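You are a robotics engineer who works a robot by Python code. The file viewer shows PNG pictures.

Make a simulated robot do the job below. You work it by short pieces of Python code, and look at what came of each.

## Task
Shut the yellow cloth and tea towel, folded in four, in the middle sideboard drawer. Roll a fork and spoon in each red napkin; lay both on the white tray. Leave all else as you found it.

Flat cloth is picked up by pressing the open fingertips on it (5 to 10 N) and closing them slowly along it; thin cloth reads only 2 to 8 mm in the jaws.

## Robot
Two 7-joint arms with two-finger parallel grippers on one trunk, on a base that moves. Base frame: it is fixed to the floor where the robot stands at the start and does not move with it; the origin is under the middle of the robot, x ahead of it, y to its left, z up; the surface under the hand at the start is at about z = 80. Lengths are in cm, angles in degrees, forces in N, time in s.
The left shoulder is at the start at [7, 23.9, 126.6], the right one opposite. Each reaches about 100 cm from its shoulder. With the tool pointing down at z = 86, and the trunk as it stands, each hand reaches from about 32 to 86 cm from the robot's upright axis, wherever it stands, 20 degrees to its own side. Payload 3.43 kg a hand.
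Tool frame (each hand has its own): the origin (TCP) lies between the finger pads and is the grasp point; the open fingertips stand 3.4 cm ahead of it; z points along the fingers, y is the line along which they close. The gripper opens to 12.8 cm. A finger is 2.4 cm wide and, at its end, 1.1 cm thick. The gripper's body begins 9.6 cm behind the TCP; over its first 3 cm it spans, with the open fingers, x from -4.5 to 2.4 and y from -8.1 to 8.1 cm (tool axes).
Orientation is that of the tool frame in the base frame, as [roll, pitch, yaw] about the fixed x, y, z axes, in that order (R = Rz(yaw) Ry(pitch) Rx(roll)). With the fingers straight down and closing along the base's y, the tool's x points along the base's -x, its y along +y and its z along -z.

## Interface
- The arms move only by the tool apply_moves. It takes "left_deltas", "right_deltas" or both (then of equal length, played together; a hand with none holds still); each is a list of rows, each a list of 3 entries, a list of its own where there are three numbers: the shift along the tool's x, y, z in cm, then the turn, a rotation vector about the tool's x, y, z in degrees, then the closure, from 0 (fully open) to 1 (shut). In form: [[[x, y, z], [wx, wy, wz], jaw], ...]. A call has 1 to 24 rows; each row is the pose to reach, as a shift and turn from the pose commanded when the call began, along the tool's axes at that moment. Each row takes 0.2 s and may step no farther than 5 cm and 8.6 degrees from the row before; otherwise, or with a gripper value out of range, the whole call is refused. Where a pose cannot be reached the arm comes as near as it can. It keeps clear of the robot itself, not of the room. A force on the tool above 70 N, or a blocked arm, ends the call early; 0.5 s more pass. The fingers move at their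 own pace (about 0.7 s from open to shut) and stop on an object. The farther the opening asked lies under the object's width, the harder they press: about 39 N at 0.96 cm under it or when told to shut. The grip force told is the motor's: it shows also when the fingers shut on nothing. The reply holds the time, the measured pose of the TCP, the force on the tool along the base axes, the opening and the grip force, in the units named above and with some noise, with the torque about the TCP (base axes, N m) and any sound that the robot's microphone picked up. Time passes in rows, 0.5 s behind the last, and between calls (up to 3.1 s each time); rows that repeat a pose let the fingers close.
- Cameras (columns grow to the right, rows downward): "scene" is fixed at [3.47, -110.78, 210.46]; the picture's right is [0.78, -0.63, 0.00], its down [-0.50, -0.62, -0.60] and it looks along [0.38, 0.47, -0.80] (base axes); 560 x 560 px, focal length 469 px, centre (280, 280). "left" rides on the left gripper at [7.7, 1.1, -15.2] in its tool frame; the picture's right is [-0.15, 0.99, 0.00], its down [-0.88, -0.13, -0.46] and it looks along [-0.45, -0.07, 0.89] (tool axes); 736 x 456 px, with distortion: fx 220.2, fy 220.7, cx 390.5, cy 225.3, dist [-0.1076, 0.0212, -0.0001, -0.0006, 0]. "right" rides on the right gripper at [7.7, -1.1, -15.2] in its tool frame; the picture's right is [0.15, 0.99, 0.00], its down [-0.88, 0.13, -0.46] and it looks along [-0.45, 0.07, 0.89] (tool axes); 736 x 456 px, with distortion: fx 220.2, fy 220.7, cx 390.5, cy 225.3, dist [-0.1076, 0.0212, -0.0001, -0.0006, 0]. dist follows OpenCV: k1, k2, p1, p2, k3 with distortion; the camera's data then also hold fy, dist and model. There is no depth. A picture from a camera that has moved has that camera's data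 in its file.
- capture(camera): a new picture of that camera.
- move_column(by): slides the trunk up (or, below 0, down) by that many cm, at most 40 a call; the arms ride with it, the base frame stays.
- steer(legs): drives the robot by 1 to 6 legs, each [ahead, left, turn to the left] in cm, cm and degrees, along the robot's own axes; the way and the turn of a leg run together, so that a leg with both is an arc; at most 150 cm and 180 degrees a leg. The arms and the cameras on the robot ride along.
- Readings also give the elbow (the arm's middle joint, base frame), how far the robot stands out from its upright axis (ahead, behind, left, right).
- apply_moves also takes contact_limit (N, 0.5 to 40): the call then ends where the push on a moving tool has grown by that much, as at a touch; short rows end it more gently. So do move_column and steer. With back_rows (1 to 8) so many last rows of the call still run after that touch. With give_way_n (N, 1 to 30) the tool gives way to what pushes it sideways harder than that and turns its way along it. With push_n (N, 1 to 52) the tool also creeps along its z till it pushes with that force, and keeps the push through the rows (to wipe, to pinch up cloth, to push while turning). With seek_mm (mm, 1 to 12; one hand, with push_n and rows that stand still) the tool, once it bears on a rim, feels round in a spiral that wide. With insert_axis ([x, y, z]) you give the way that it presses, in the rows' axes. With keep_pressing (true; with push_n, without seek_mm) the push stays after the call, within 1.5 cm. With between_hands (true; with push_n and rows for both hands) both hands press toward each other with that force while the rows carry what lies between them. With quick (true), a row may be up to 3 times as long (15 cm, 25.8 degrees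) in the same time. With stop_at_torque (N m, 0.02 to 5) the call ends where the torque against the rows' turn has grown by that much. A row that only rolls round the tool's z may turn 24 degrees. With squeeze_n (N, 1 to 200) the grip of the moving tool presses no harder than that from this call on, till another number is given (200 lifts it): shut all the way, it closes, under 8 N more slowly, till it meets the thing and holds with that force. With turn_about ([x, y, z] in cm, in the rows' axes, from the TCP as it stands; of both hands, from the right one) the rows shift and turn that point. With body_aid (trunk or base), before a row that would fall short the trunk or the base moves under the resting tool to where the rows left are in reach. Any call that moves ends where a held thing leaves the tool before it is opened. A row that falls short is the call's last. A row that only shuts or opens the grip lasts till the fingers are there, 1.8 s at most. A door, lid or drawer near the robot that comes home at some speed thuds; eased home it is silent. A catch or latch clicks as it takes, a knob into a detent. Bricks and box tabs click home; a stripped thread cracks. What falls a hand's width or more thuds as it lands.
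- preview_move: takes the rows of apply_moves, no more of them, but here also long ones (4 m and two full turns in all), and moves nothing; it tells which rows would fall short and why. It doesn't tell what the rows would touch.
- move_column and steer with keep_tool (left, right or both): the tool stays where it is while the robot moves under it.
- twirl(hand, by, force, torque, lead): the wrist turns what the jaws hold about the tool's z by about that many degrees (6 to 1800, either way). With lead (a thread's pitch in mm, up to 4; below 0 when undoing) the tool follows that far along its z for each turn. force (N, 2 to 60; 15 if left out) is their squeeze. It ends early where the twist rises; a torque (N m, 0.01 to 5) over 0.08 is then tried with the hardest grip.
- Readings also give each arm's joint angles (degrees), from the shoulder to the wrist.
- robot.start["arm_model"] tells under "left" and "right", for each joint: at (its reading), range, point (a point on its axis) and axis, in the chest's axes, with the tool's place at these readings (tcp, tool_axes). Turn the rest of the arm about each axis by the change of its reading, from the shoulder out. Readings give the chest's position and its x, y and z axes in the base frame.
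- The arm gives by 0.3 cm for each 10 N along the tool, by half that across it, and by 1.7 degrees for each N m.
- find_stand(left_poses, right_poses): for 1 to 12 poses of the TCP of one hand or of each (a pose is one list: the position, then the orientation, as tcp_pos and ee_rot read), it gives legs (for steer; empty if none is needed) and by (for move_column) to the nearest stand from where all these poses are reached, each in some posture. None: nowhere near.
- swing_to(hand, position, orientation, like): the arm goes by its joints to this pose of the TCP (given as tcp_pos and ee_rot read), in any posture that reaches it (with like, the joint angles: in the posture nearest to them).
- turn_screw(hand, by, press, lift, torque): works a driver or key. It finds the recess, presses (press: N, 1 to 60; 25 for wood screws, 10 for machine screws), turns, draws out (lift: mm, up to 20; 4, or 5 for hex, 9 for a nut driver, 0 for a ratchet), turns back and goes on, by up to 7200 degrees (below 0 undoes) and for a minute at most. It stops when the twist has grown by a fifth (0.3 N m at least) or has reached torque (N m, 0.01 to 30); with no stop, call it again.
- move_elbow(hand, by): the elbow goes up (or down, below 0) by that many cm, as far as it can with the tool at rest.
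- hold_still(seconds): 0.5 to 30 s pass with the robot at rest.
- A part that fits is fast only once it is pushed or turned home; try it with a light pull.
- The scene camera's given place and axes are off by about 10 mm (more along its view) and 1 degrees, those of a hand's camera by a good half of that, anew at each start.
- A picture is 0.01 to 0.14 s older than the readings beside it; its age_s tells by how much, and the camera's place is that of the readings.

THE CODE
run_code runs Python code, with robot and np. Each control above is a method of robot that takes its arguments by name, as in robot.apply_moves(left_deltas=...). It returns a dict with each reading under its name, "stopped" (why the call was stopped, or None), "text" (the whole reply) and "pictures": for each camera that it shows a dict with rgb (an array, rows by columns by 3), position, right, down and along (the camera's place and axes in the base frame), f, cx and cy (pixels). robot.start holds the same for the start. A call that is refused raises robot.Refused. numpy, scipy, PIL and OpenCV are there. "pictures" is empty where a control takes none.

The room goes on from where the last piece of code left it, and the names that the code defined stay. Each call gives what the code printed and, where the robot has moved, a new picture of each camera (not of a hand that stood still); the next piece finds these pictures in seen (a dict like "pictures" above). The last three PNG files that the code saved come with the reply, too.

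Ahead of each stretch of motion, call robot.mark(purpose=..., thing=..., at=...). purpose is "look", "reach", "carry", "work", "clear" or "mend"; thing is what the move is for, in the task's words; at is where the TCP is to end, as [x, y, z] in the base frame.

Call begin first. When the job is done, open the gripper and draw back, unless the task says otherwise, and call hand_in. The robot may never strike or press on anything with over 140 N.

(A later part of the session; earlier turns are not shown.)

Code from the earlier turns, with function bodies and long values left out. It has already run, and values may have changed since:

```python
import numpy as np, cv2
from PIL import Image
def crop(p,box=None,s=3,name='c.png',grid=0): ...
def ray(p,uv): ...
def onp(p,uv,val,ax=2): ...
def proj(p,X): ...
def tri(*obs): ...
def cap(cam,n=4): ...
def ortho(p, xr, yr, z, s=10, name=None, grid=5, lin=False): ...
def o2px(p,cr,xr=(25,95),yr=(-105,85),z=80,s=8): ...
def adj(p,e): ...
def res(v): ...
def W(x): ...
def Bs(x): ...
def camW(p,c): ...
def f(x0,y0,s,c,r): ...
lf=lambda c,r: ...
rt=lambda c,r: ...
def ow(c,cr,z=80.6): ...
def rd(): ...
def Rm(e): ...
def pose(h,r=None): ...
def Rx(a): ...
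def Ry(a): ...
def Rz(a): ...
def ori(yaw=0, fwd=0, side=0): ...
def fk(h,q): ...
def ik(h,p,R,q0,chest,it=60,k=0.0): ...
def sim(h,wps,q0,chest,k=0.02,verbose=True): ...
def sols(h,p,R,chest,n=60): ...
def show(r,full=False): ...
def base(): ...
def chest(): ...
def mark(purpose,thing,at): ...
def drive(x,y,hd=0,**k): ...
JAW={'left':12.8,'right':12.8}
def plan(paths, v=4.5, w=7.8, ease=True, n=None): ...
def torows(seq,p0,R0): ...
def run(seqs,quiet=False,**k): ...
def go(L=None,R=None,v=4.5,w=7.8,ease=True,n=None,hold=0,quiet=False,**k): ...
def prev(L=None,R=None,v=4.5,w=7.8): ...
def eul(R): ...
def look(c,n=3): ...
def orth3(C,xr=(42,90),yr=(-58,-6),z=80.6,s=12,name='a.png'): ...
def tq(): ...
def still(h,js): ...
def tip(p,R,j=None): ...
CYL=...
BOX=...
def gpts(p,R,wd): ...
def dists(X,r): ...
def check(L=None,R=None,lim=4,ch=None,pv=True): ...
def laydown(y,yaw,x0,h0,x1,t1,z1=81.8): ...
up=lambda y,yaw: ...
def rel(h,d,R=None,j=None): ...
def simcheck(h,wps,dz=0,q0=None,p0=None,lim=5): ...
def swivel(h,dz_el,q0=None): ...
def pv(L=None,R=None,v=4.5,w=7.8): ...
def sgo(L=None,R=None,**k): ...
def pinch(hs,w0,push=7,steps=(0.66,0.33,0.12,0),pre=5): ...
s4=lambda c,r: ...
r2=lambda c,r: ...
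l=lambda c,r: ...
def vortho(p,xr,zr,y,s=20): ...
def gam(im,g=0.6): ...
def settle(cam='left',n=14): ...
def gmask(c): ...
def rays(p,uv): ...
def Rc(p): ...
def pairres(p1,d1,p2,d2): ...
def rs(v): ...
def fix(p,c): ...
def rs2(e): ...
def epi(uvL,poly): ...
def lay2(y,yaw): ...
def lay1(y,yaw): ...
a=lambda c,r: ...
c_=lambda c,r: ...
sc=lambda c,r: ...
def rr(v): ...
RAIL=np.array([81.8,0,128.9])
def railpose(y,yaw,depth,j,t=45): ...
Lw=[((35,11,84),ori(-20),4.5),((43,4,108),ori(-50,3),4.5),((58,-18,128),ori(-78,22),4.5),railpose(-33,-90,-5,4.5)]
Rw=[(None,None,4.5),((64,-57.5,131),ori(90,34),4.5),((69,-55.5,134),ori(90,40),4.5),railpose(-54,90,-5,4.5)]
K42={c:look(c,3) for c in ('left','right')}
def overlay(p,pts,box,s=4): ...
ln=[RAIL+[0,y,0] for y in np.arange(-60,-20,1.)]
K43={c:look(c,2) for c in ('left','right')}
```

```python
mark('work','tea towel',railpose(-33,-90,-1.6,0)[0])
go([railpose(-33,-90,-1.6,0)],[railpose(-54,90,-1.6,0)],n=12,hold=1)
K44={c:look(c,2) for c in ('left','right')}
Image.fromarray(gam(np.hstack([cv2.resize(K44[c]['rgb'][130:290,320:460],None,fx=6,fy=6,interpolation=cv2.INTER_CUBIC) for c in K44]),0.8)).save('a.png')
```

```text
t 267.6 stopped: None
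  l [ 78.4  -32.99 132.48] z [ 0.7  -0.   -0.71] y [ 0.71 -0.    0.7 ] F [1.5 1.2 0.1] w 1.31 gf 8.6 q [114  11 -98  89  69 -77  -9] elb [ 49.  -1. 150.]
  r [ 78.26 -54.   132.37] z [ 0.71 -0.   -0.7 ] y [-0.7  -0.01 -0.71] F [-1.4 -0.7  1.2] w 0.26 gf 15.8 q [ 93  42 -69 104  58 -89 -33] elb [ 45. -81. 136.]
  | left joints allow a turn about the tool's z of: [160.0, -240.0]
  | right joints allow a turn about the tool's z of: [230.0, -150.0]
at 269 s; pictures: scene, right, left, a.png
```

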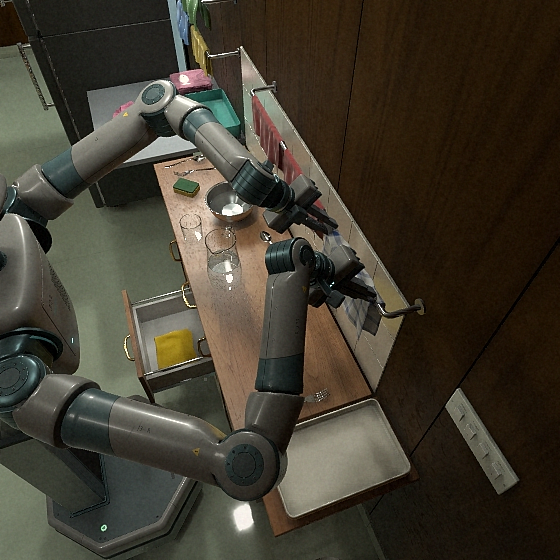

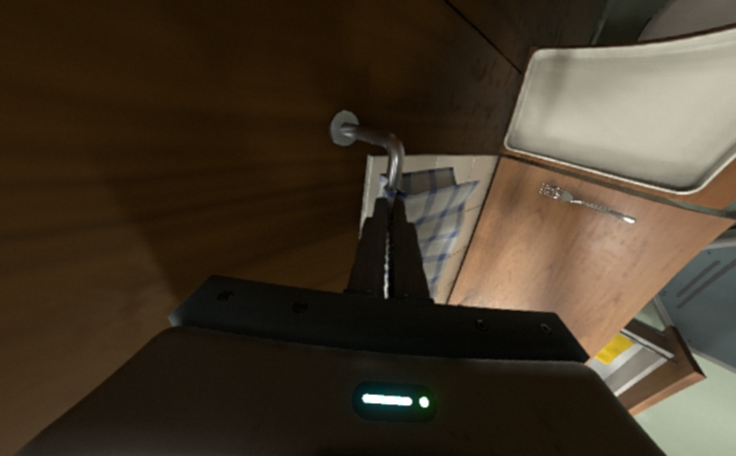

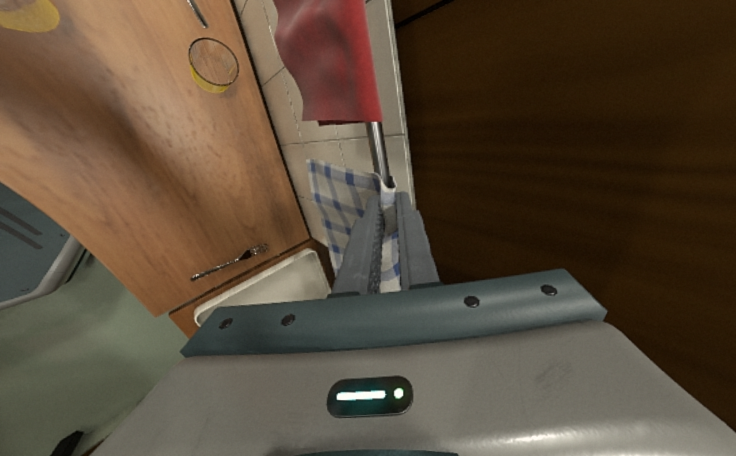

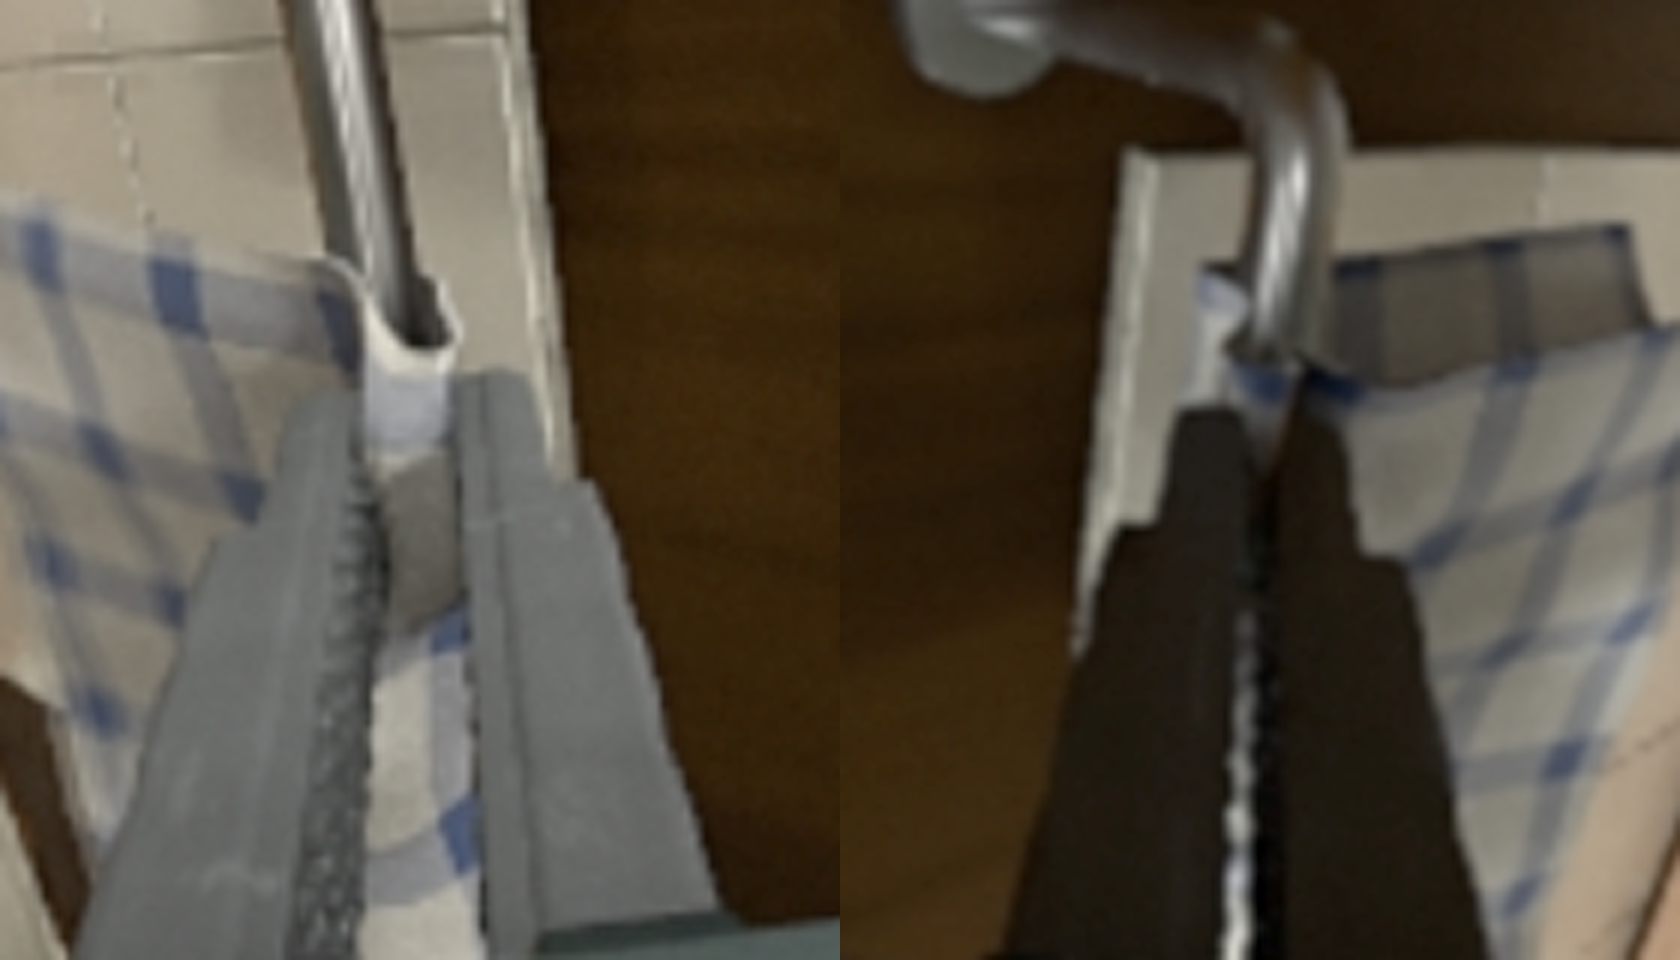

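```python
go(L=[(None,None,0)],R=[(None,None,0)],n=1,squeeze_n=200)
K45={c:look(c,2) for c in ('left',)}
crop(K45['left'],(320,130,460,290),6,'a.png')
```

```text
t 270.9 stopped: None
  l [ 78.42 -32.98 132.53] z [ 0.7  -0.   -0.71] y [0.71 0.   0.7 ] F [1.2 1.1 0.6] w 0.99 gf 38.3 q [114  11 -98  89  69 -77  -9] elb [ 49.  -1. 150.]
  r [ 78.26 -54.03 132.36] z [ 0.71 -0.   -0.7 ] y [-0.7  -0.01 -0.71] F [-1.3 -0.8  1.1] w 0.26 gf 15.9 q [ 93  42 -69 104  58 -89 -33] elb [ 45. -81. 136.]
  | left joints allow a turn about the tool's z of: [160.0, -240.0]
  | right joints allow a turn about the tool's z of: [230.0, -150.0]
at 271 s; pictures: scene, left, a.png
```

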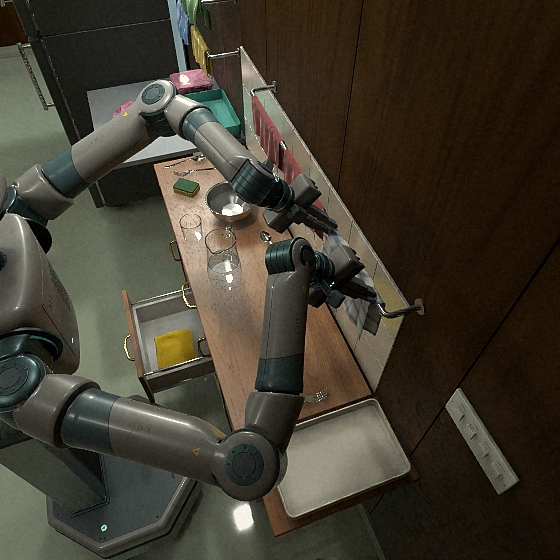

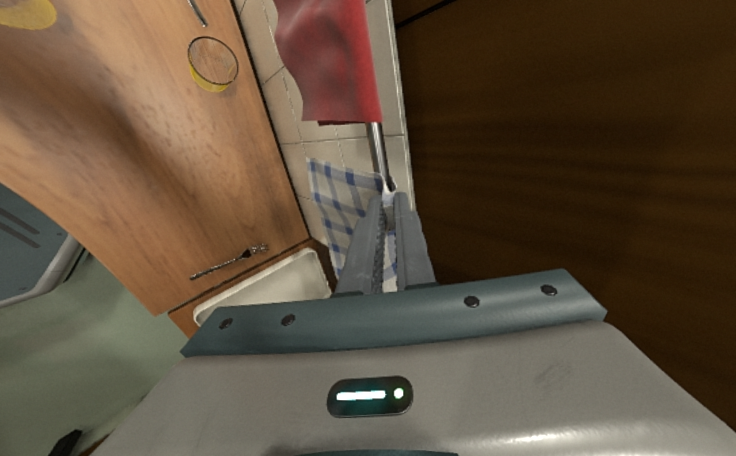

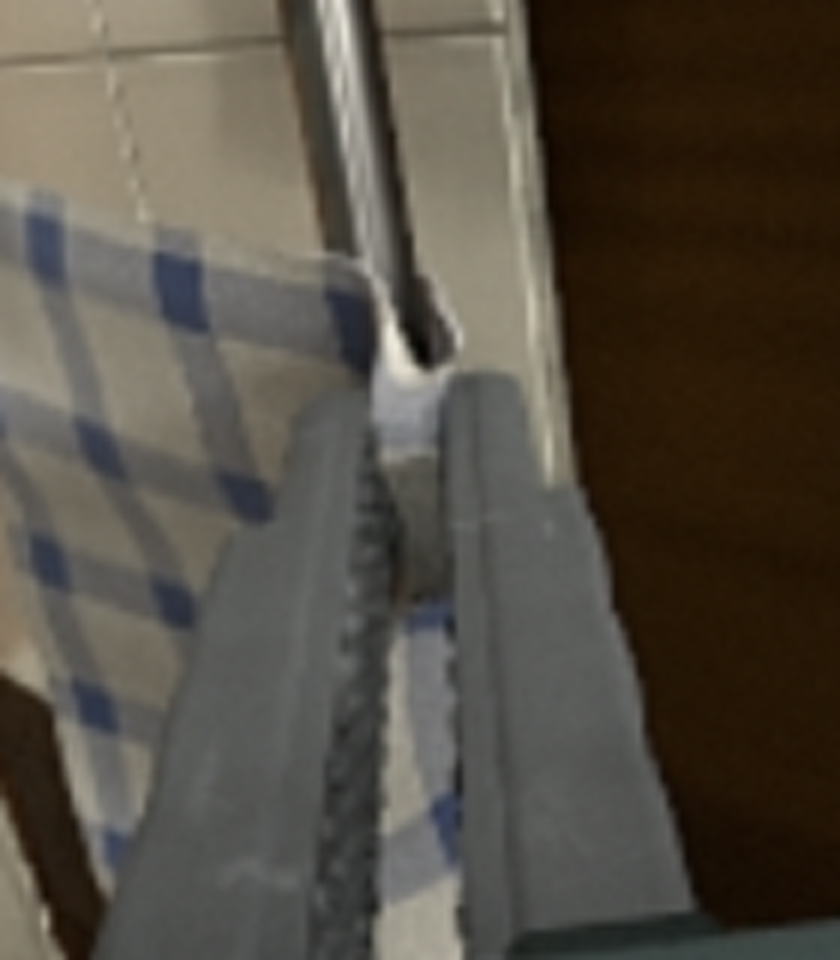

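```python
def both(xz,dy,t,yl=-33,yr=-54): return tip((xz[0],yl+dy,xz[1]),ori(-90,t),0),tip((xz[0],yr+dy,xz[1]),ori(90,t),0)
seq=[both((77,136),0,45),both((70,141.5),0,42),both((63.5,141),1,38)]
Lw=[s[0] for s in seq]; Rw=[s[1] for s in seq]; check(Lw,Rw)
mark('carry','tea towel',Lw[-1][0])
sgo(Lw,Rw,v=2)
K46={c:look(c,2) for c in ('left','right','scene')}
Image.fromarray(gam(np.hstack([cv2.resize(K46[c]['rgb'][110:310,290:490],None,fx=4,fy=4,interpolation=cv2.INTER_CUBIC) for c in ('left','right')]),0.8)).save('a.png')
```

```text
left ikerr 0.0 q [127.  15. -87. 103.  89. -92.  -2.] elb [ 44.   1. 159.] {'rail': (1.6, '1/13'), 'towel': (0.2, '1/13')}
right ikerr 0.0 q [ 107.   43.  -60.  117.   83. -110.  -21.] elb [ 43. -81. 144.] {'rail': (1.6, '1/13'), 'towel': (0.3, '1/13')}
7 rows: every row is in reach
t 275.0 stopped: None
  l [ 61.35 -32.02 143.6 ] z [ 0.61  0.   -0.79] y [ 0.79 -0.    0.61] F [ 1.9 -0.1  0.9] w 0.99 gf 37.9 q [127  15 -87 104  90 -92  -2] elb [ 44.   2. 159.]
  r [ 61.5  -52.92 143.77] z [ 0.61 -0.   -0.79] y [-0.79  0.   -0.61] F [-0.6 -1.   0.6] w 0.26 gf 15.2 q [ 116   46  -72  117   86 -103  -20] elb [ 40. -83. 148.]
  | left joints allow a turn about the tool's z of: [170.0, -170.0]
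  | right joints allow a turn about the tool's z of: [190.0, -150.0]
at 277 s; pictures: scene, right, left, a.png
```

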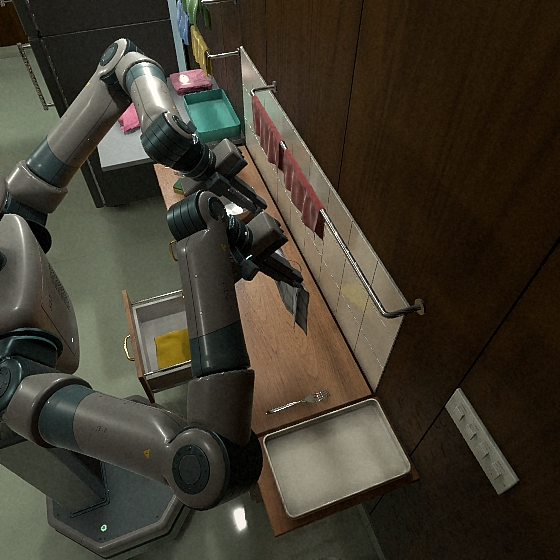

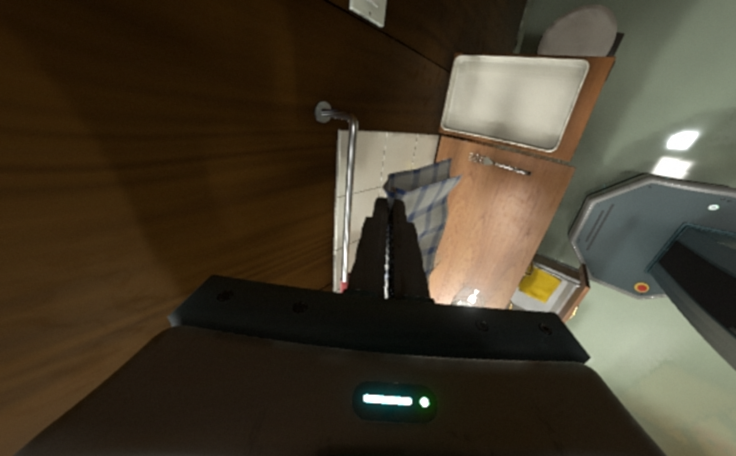

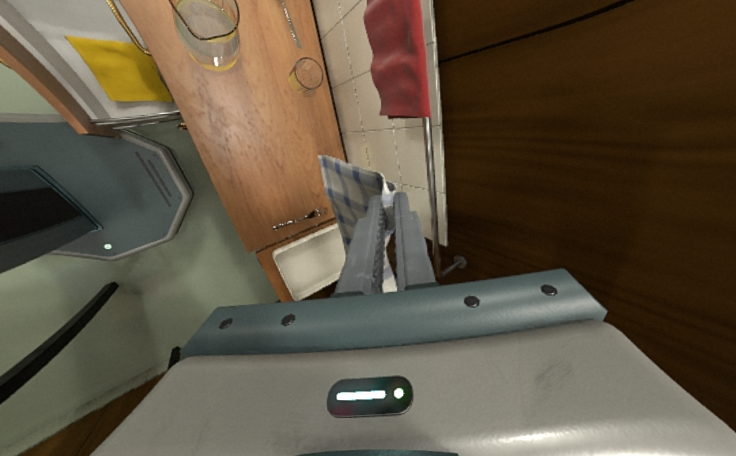

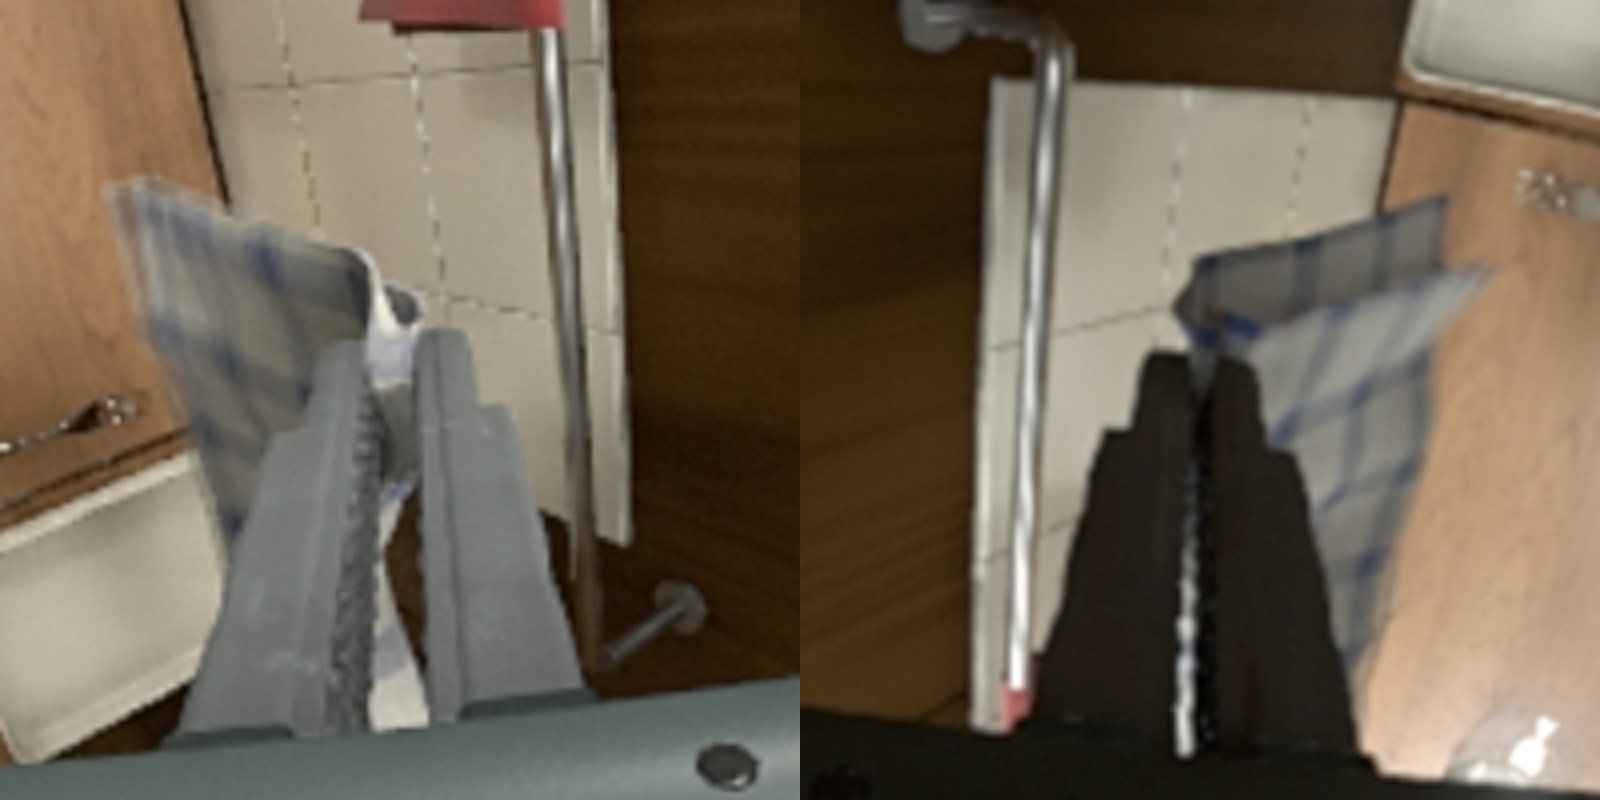

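```python
import inspect
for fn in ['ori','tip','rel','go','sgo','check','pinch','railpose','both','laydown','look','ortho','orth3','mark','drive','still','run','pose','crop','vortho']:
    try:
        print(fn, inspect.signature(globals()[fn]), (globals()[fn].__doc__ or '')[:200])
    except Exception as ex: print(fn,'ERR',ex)
print(JAW); print(CYL); print(BOX)
for h in ['left','right']: print(h,pose(h))
print(base(),chest())
sc=look('scene',3)
from PIL import Image
Image.fromarray(sc['rgb'].astype(np.uint8)).resize((1120,1120),Image.LANCZOS).save('sc.png')
```

```text
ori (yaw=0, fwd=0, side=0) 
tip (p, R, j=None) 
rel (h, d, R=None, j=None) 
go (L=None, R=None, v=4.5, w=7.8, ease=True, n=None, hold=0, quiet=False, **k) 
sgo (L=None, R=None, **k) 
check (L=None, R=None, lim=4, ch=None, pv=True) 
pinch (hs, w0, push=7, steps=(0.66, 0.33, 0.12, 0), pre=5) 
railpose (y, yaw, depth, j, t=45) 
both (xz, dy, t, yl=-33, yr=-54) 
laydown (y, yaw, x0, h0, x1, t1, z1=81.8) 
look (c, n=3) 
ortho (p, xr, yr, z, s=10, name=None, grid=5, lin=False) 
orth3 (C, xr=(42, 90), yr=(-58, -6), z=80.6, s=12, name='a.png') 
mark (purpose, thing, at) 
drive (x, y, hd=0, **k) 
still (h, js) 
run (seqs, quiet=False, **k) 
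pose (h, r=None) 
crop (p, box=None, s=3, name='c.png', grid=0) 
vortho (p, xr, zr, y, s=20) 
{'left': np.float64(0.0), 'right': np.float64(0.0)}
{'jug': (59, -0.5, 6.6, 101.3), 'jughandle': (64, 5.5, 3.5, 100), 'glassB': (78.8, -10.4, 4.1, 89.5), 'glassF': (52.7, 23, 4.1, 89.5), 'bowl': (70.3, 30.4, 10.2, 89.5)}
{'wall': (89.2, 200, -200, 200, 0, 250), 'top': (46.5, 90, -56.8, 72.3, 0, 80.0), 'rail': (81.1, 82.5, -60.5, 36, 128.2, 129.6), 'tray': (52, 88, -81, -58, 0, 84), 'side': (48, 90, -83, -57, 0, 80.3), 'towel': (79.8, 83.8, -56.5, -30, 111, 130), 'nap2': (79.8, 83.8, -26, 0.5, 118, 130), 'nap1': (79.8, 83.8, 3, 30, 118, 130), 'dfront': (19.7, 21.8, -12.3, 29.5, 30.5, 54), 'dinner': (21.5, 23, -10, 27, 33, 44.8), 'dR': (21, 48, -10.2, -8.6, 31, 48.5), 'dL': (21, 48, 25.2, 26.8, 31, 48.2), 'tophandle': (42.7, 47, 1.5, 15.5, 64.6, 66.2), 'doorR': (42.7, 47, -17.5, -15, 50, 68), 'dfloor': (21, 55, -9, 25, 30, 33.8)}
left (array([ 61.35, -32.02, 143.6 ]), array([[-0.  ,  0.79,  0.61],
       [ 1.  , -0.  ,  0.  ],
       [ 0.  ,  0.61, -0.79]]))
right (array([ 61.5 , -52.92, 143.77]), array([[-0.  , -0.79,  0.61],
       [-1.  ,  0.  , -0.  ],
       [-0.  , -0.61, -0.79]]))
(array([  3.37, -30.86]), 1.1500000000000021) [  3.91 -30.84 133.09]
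at 277 s; pictures: sc.png
```

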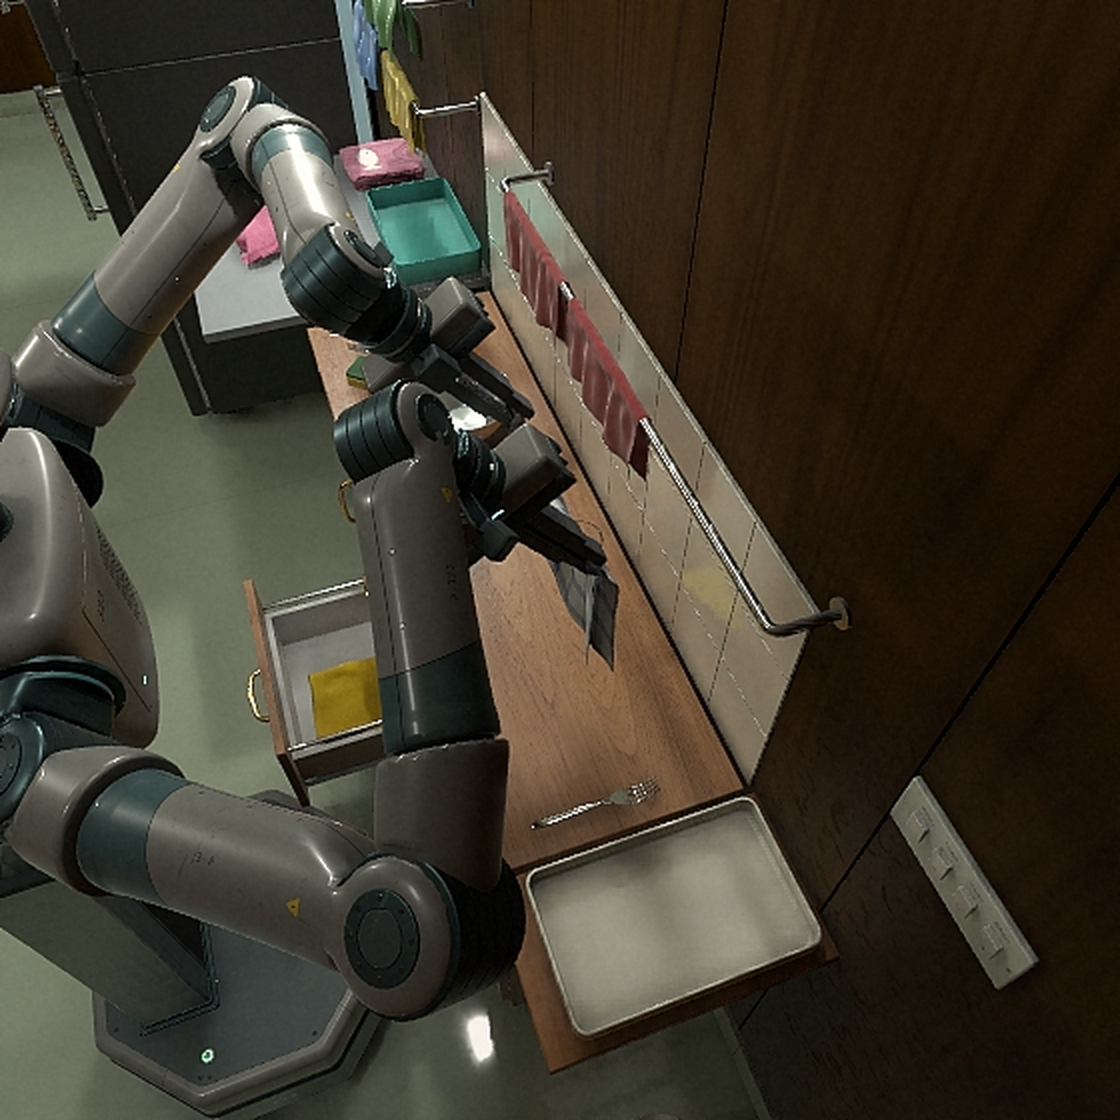

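```python
np.set_printoptions(precision=2,suppress=True)
print(both((70,96),10,38))
print(tip((70,-20,96),ori(-90,38),0))
print(laydown(-21.5,-90,70,96,53,55)[:3])
pl=look('left',3); pr=look('right',3)
im=np.vstack([pl['rgb'],pr['rgb']]).astype(np.uint8)
Image.fromarray(im).resize((1104,1368),Image.LANCZOS).save('h.png')
```

```text
((array([ 67.91, -23.  ,  98.68]), array([[-0.  ,  0.79,  0.62],
       [ 1.  ,  0.  ,  0.  ],
       [-0.  ,  0.62, -0.79]]), 0), (array([ 67.91, -44.  ,  98.68]), array([[-0.  , -0.79,  0.62],
       [-1.  ,  0.  ,  0.  ],
       [-0.  , -0.62, -0.79]]), 0))
(array([ 67.91, -20.  ,  98.68]), array([[-0.  ,  0.79,  0.62],
       [ 1.  ,  0.  ,  0.  ],
       [-0.  ,  0.62, -0.79]]), 0)
[(array([ 63.62, -21.5 , 148.23]), array([[-0.  ,  0.97,  0.23],
       [ 1.  ,  0.  ,  0.  ],
       [-0.  ,  0.23, -0.97]]), 0), (array([ 56.98, -21.5 , 116.71]), array([[-0.  ,  0.85,  0.53],
       [ 1.  ,  0.  ,  0.  ],
       [-0.  ,  0.53, -0.85]]), 0), (array([ 50.21, -21.5 ,  83.75]), array([[-0.  ,  0.57,  0.82],
       [ 1.  ,  0.  ,  0.  ],
       [-0.  ,  0.82, -0.57]]), 0)]
at 277 s; pictures: h.png
```

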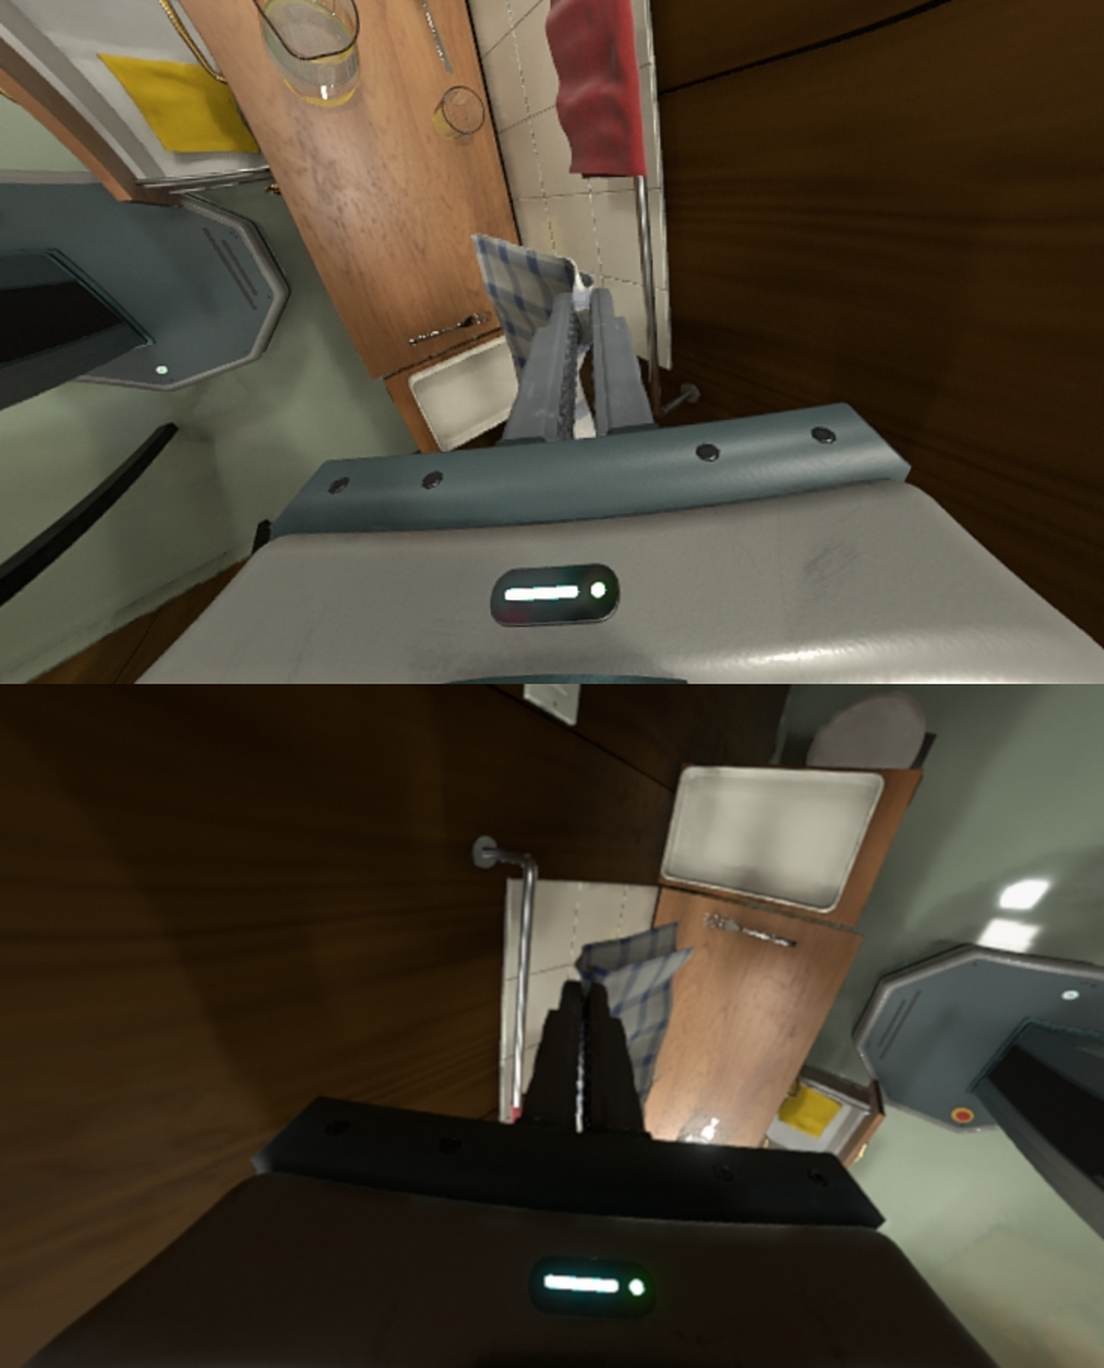

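```python
BOX.pop('towel',None)
def bt(x,z,t,yl=-21.6,yr=-42.5,j=0): return tip((x,yl,z),ori(-90,t),j),tip((x,yr,z),ori(90,t),j)
def two(lst): 
    return [a[0] for a in lst],[a[1] for a in lst]
P1=[bt(67,122,34,-25,-45.9),bt(73,102,30),bt(73,96,30)]
P2=[bt(69.5,94,32),bt(62,88,42),bt(54.5,81.7,55)]
L,R=two(P1+P2); check(L,R,lim=6)
```

```text
left ikerr 0.0 q [  62.   20. -128.  120.   -7.  -99.   34.] elb [ 45.   6. 112.] {'top': (0.8, '38/38')}
right ikerr 0.0 q [  50.   31. -114.  122.  -16.  -95.   21.] elb [ 40. -74. 108.] {'top': (0.8, '38/38')}
18 rows: every row is in reach
at 277 s; pictures: scene
```

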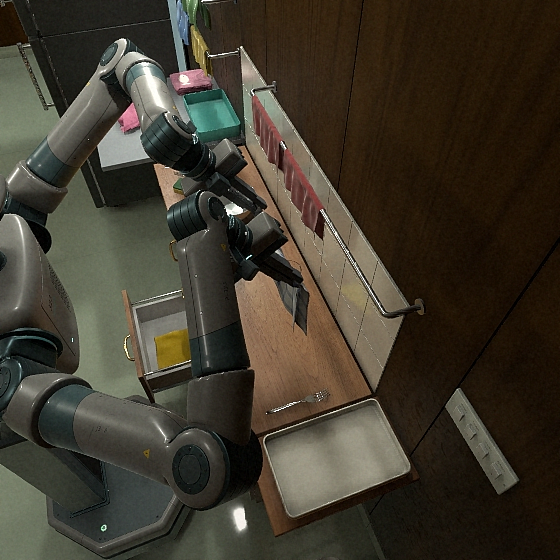

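```python
mark('carry','tea towel',(71,-21.6,99))
L,R=two(P1[:2]+[bt(73,97,30)]); sgo(L,R,v=4.0)
pl=look('left',2); pr=look('right',2)
Image.fromarray(np.hstack([gam(vortho(pl,(55,88),(78,104),-19.2,16)),gam(vortho(pr,(55,88),(78,104),-44.9,16))])).save('a.png')
```

```text
t 281.2 stopped: None
  l [ 71.49 -21.7  100.  ] z [ 0.5   0.   -0.86] y [0.86 0.   0.5 ] F [0.3 0.2 0.7] w 0.99 gf 37.2 q [  90   24 -110  104   52  -68    1] elb [ 50.   9. 132.]
  r [ 71.3  -42.55  99.86] z [ 0.5  -0.   -0.87] y [-0.87 -0.   -0.5 ] F [-0.8 -0.8  0.8] w 0.26 gf 15.2 q [ 78  32 -94 107  47 -77  -8] elb [ 48. -74. 125.]
  | left joints allow a turn about the tool's z of: [190.0, -250.0]
  | right joints allow a turn about the tool's z of: [250.0, -190.0]
at 281 s; pictures: scene, right, left, a.png
```

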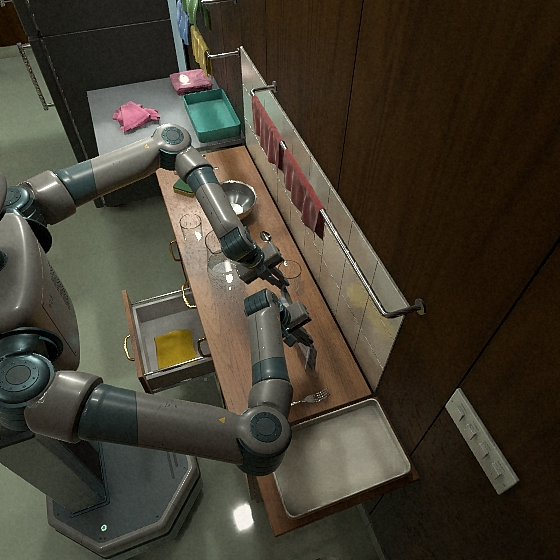

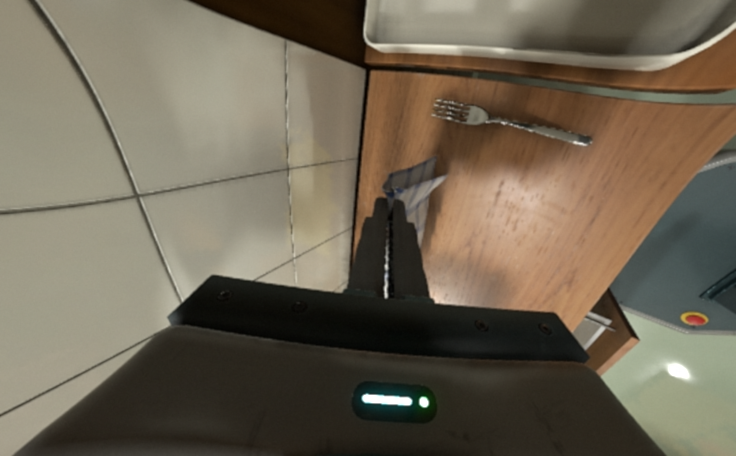

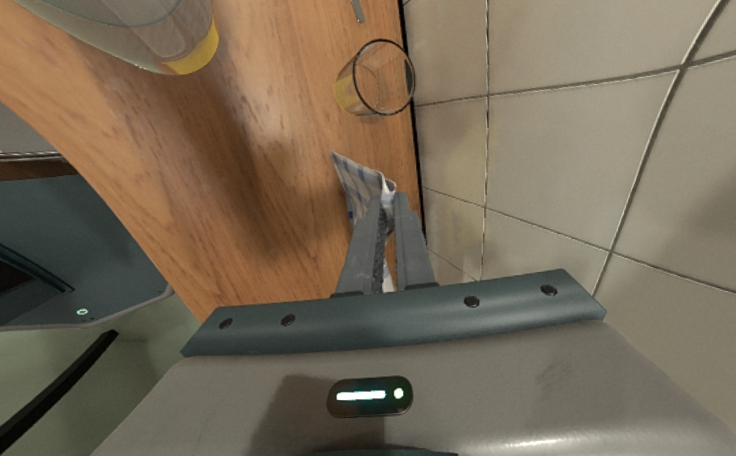

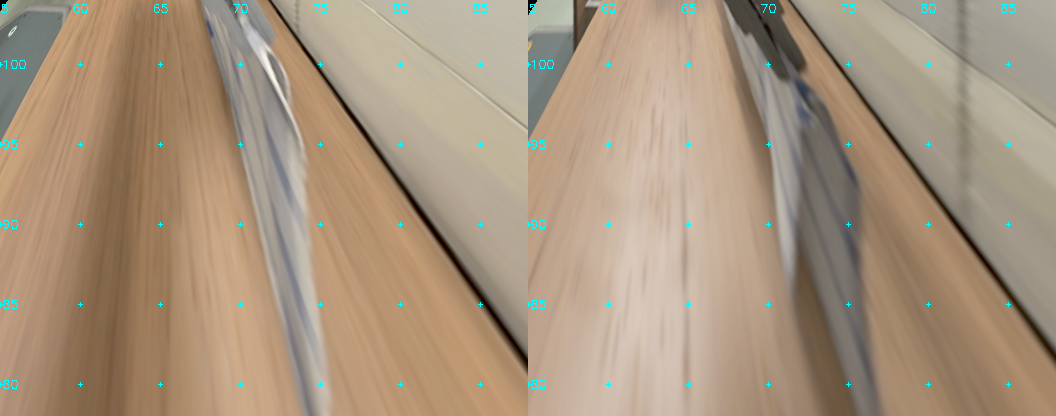

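```python
L,R=two([bt(71,95,31),bt(67,93,35),bt(61,88,43),bt(54.5,81.7,55)]); check(L,R,lim=6)
mark('carry','tea towel',L[-1][0]); sgo(L,R,v=2.2,w=4)
pl=look('left',2); pr=look('right',2); sc=look('scene',3)
orth3({'l':pl,'r':pr,'s':sc},xr=(44,84),yr=(-52,-12),z=80.7,s=12)
```

```text
left ikerr 0.0 q [  62.   20. -129.  120.   -7.  -99.   35.] elb [ 46.   6. 112.] {'top': (0.8, '14/14')}
right ikerr 0.0 q [  50.   31. -115.  122.  -17.  -95.   21.] elb [ 40. -74. 108.] {'top': (0.8, '14/14')}
7 rows: every row is in reach
t 284.5 stopped: None
  l [ 51.65 -21.6   83.72] z [ 0.82 -0.   -0.57] y [ 0.57 -0.    0.82] F [1.6 1.  1.5] w 0.99 gf 37.7 q [  60   22 -126  120   -9  -99   31] elb [ 44.   7. 111.]
  r [ 51.67 -42.46  83.73] z [ 0.82  0.   -0.57] y [-0.57  0.   -0.82] F [-1.  -1.3  1. ] w 0.26 gf 15.0 q [  51   31 -115  122  -17  -96   21] elb [ 40. -74. 108.]
  | left joints allow a turn about the tool's z of: [230.0, -240.0]
  | right joints allow a turn about the tool's z of: [250.0, -220.0]
at 284 s; pictures: scene, right, left, a.png
```

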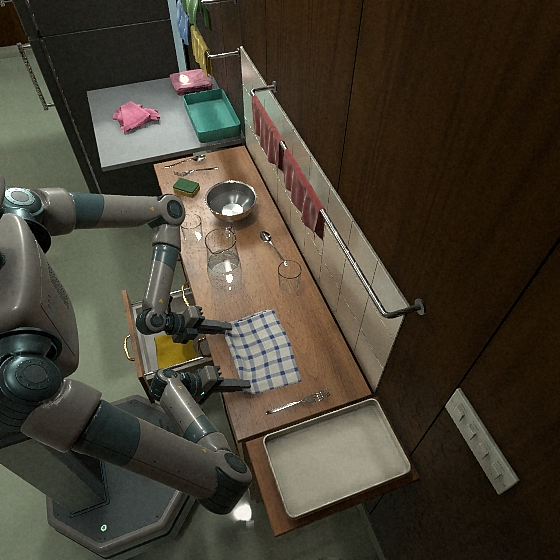

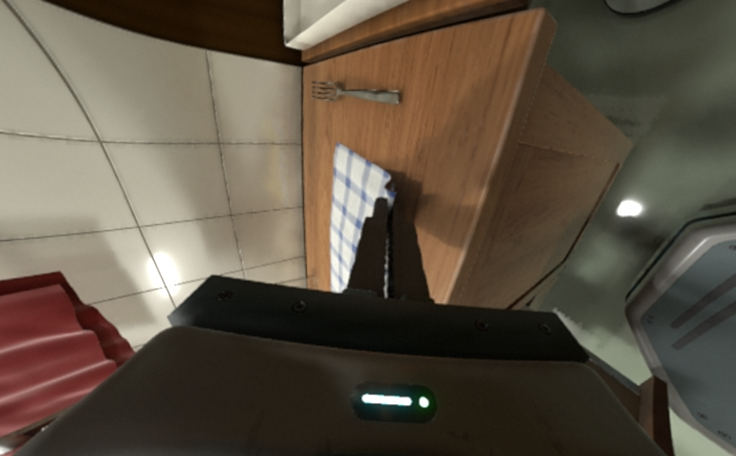

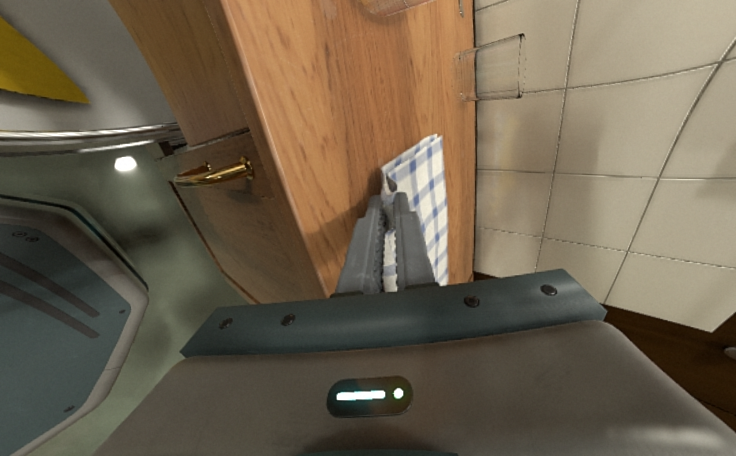

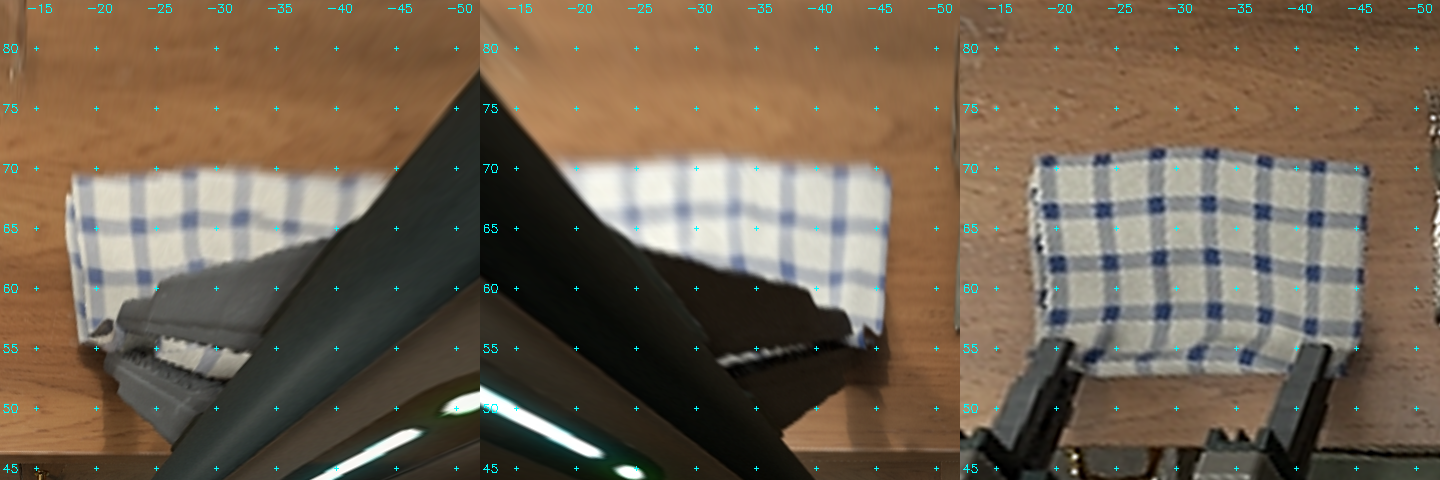

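```python
mark('clear','tea towel',pose('left')[0]+[-4,0,6])
L=[rel('left',(0,0,0.5),None,2.2)]; R=[rel('right',(0,0,0.5),None,2.2)]
go(L,R,n=3,quiet=True)
L=[rel('left',(-3.4,0,0.6),None,2.2),rel('left',(-4.5,0,5),ori(-90,50),2.2)]; R=[rel('right',(-3.4,0,0.6),None,2.2),rel('right',(-4.5,0,5),ori(90,50),2.2)]
check(L,R); sgo(L,R,v=2.0)
pl=look('left',2); pr=look('right',2); sc=look('scene',3)
orth3({'l':pl,'r':pr,'s':sc},xr=(44,84),yr=(-52,-12),z=80.7,s=12)
```

```text
left ikerr 0.0 q [  60.   23. -121.  133.   -3. -108.   27.] elb [ 44.   8. 111.] {'top': (0.4, '1/6')}
right ikerr 0.0 q [  52.   32. -112.  135.  -10. -105.   17.] elb [ 40. -74. 109.] {'top': (0.5, '1/6')}
3 rows: every row is in reach
t 287.6 stopped: None
  l [ 47.13 -21.56  89.17] z [ 0.77 -0.   -0.64] y [ 0.64 -0.    0.77] F [1.5 0.4 0.2] w 2.18 gf 0.1 q [  57   24 -118  133   -6 -108   23] elb [ 43.   9. 110.]
  r [ 47.13 -42.44  89.24] z [ 0.77  0.   -0.64] y [-0.64 -0.   -0.77] F [-1.1 -0.9  0.4] w 2.18 gf 0.0 q [  52   32 -113  136  -11 -106   17] elb [ 40. -74. 108.]
  | left joints allow a turn about the tool's z of: [230.0, -240.0]
  | right joints allow a turn about the tool's z of: [250.0, -230.0]
at 288 s; pictures: scene, right, left, a.png
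```

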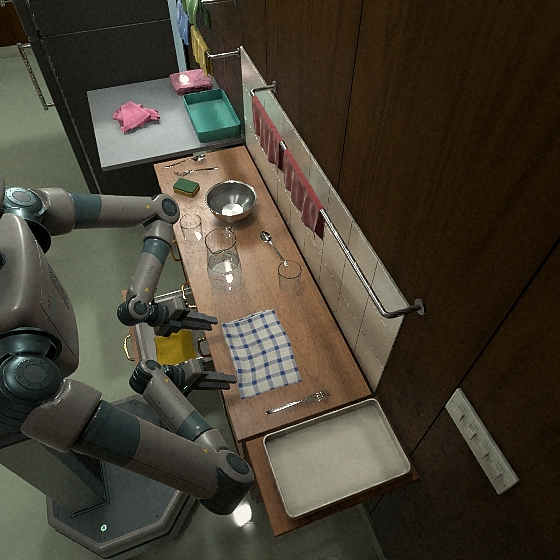

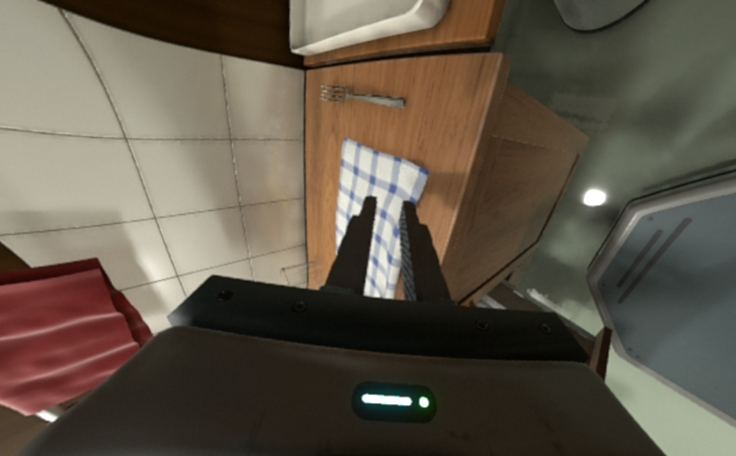

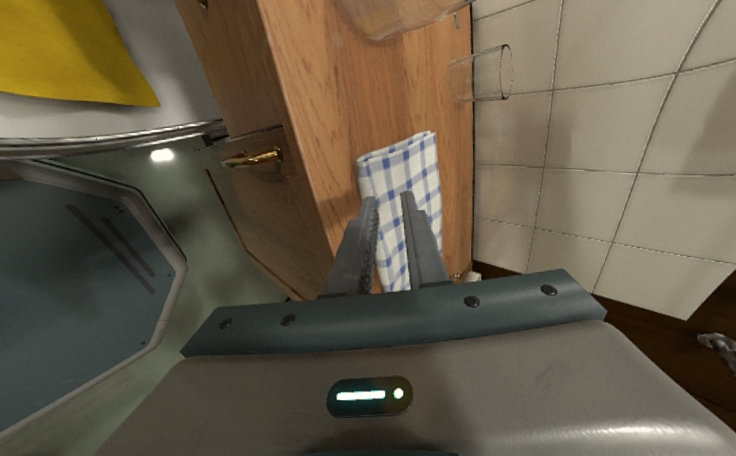

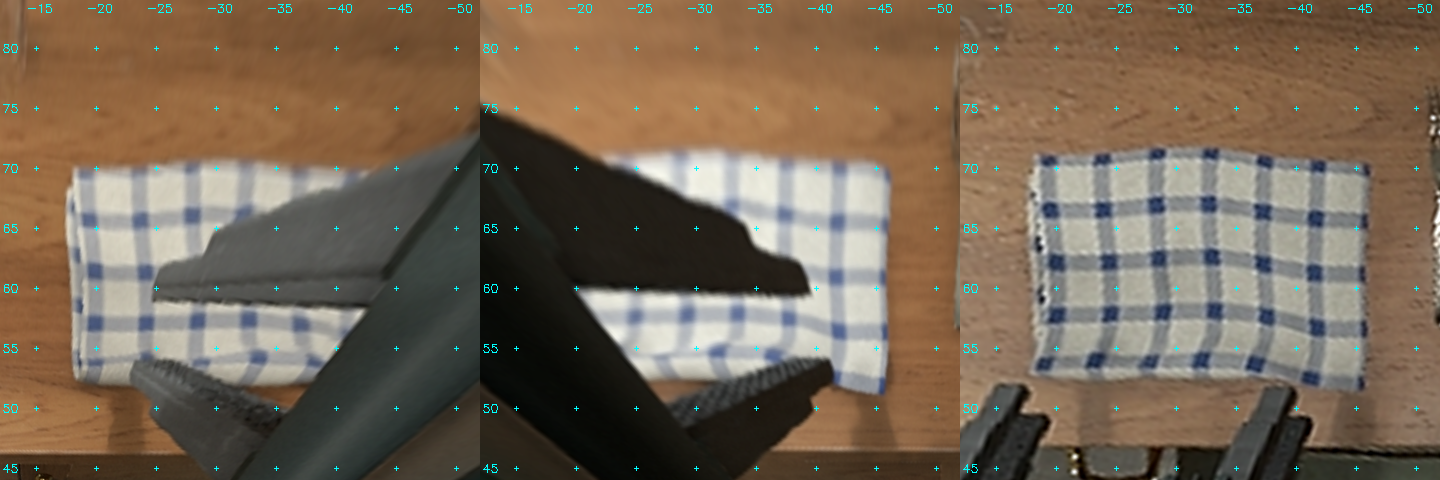

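```python
Lp=[((53,-25,95),ori(-60,30),4),((61.7,-31.1,90),ori(0),7),((61.7,-31.1,85.0),ori(0),7)]
Rp=[((50,-52,101),ori(90,45),4),((53,-60,116),ori(90,38),4),((53,-61,118),ori(90,38),4)]
check(Lp,Rp,lim=7)
q=swivel('left',14); print(q.round(0)); simcheck('left',Lp,q0=q,lim=7)
```

```text
left ikerr 0.0 q [ 48.   8. -64.  82.  46. -99.  60.] elb [ 43.  -3. 106.] {'top': (1.6, '30/30'), 'jug': (3.3, '25/30')}
right ikerr 8.6 q [ 94.  70. -86. 144.  60. -86. -10.] elb [ 29. -93. 134.] {'top': (6.0, '1/30')}
16 rows: right hand would fall short: row 3, 4, 5, 6, 7, 8, 9, 10, 11, 12, 13, 14, 15, 16 (row 3: joint 4 at its end (1 is at the shoulder); short by 1.2 cm and 0.0 degrees; the last pose is in reach with the trunk moved by -10.0 cm; with body_aid the robot looks for a place from which the rows are in reach)
[  81.    2. -149.  133.   14. -105.   65.]
l [ 53. -25.  95.] err 0.0 q [  91.   15. -125.  128.   41.  -79.   67.] elb [ 52.   2. 132.] {'top': 5.2}
l [ 62. -31.  90.] err 0.0 q [  80.   11. -106.   87.   80.  -72.   78.] elb [ 52.  -1. 125.] {'top': 6.6}
l [ 62. -31.  85.] err 0.0 q [  76.   10. -108.   82.   78.  -69.   76.] elb [ 51.  -2. 122.] {'top': 1.6}
at 288 s; pictures: scene
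```

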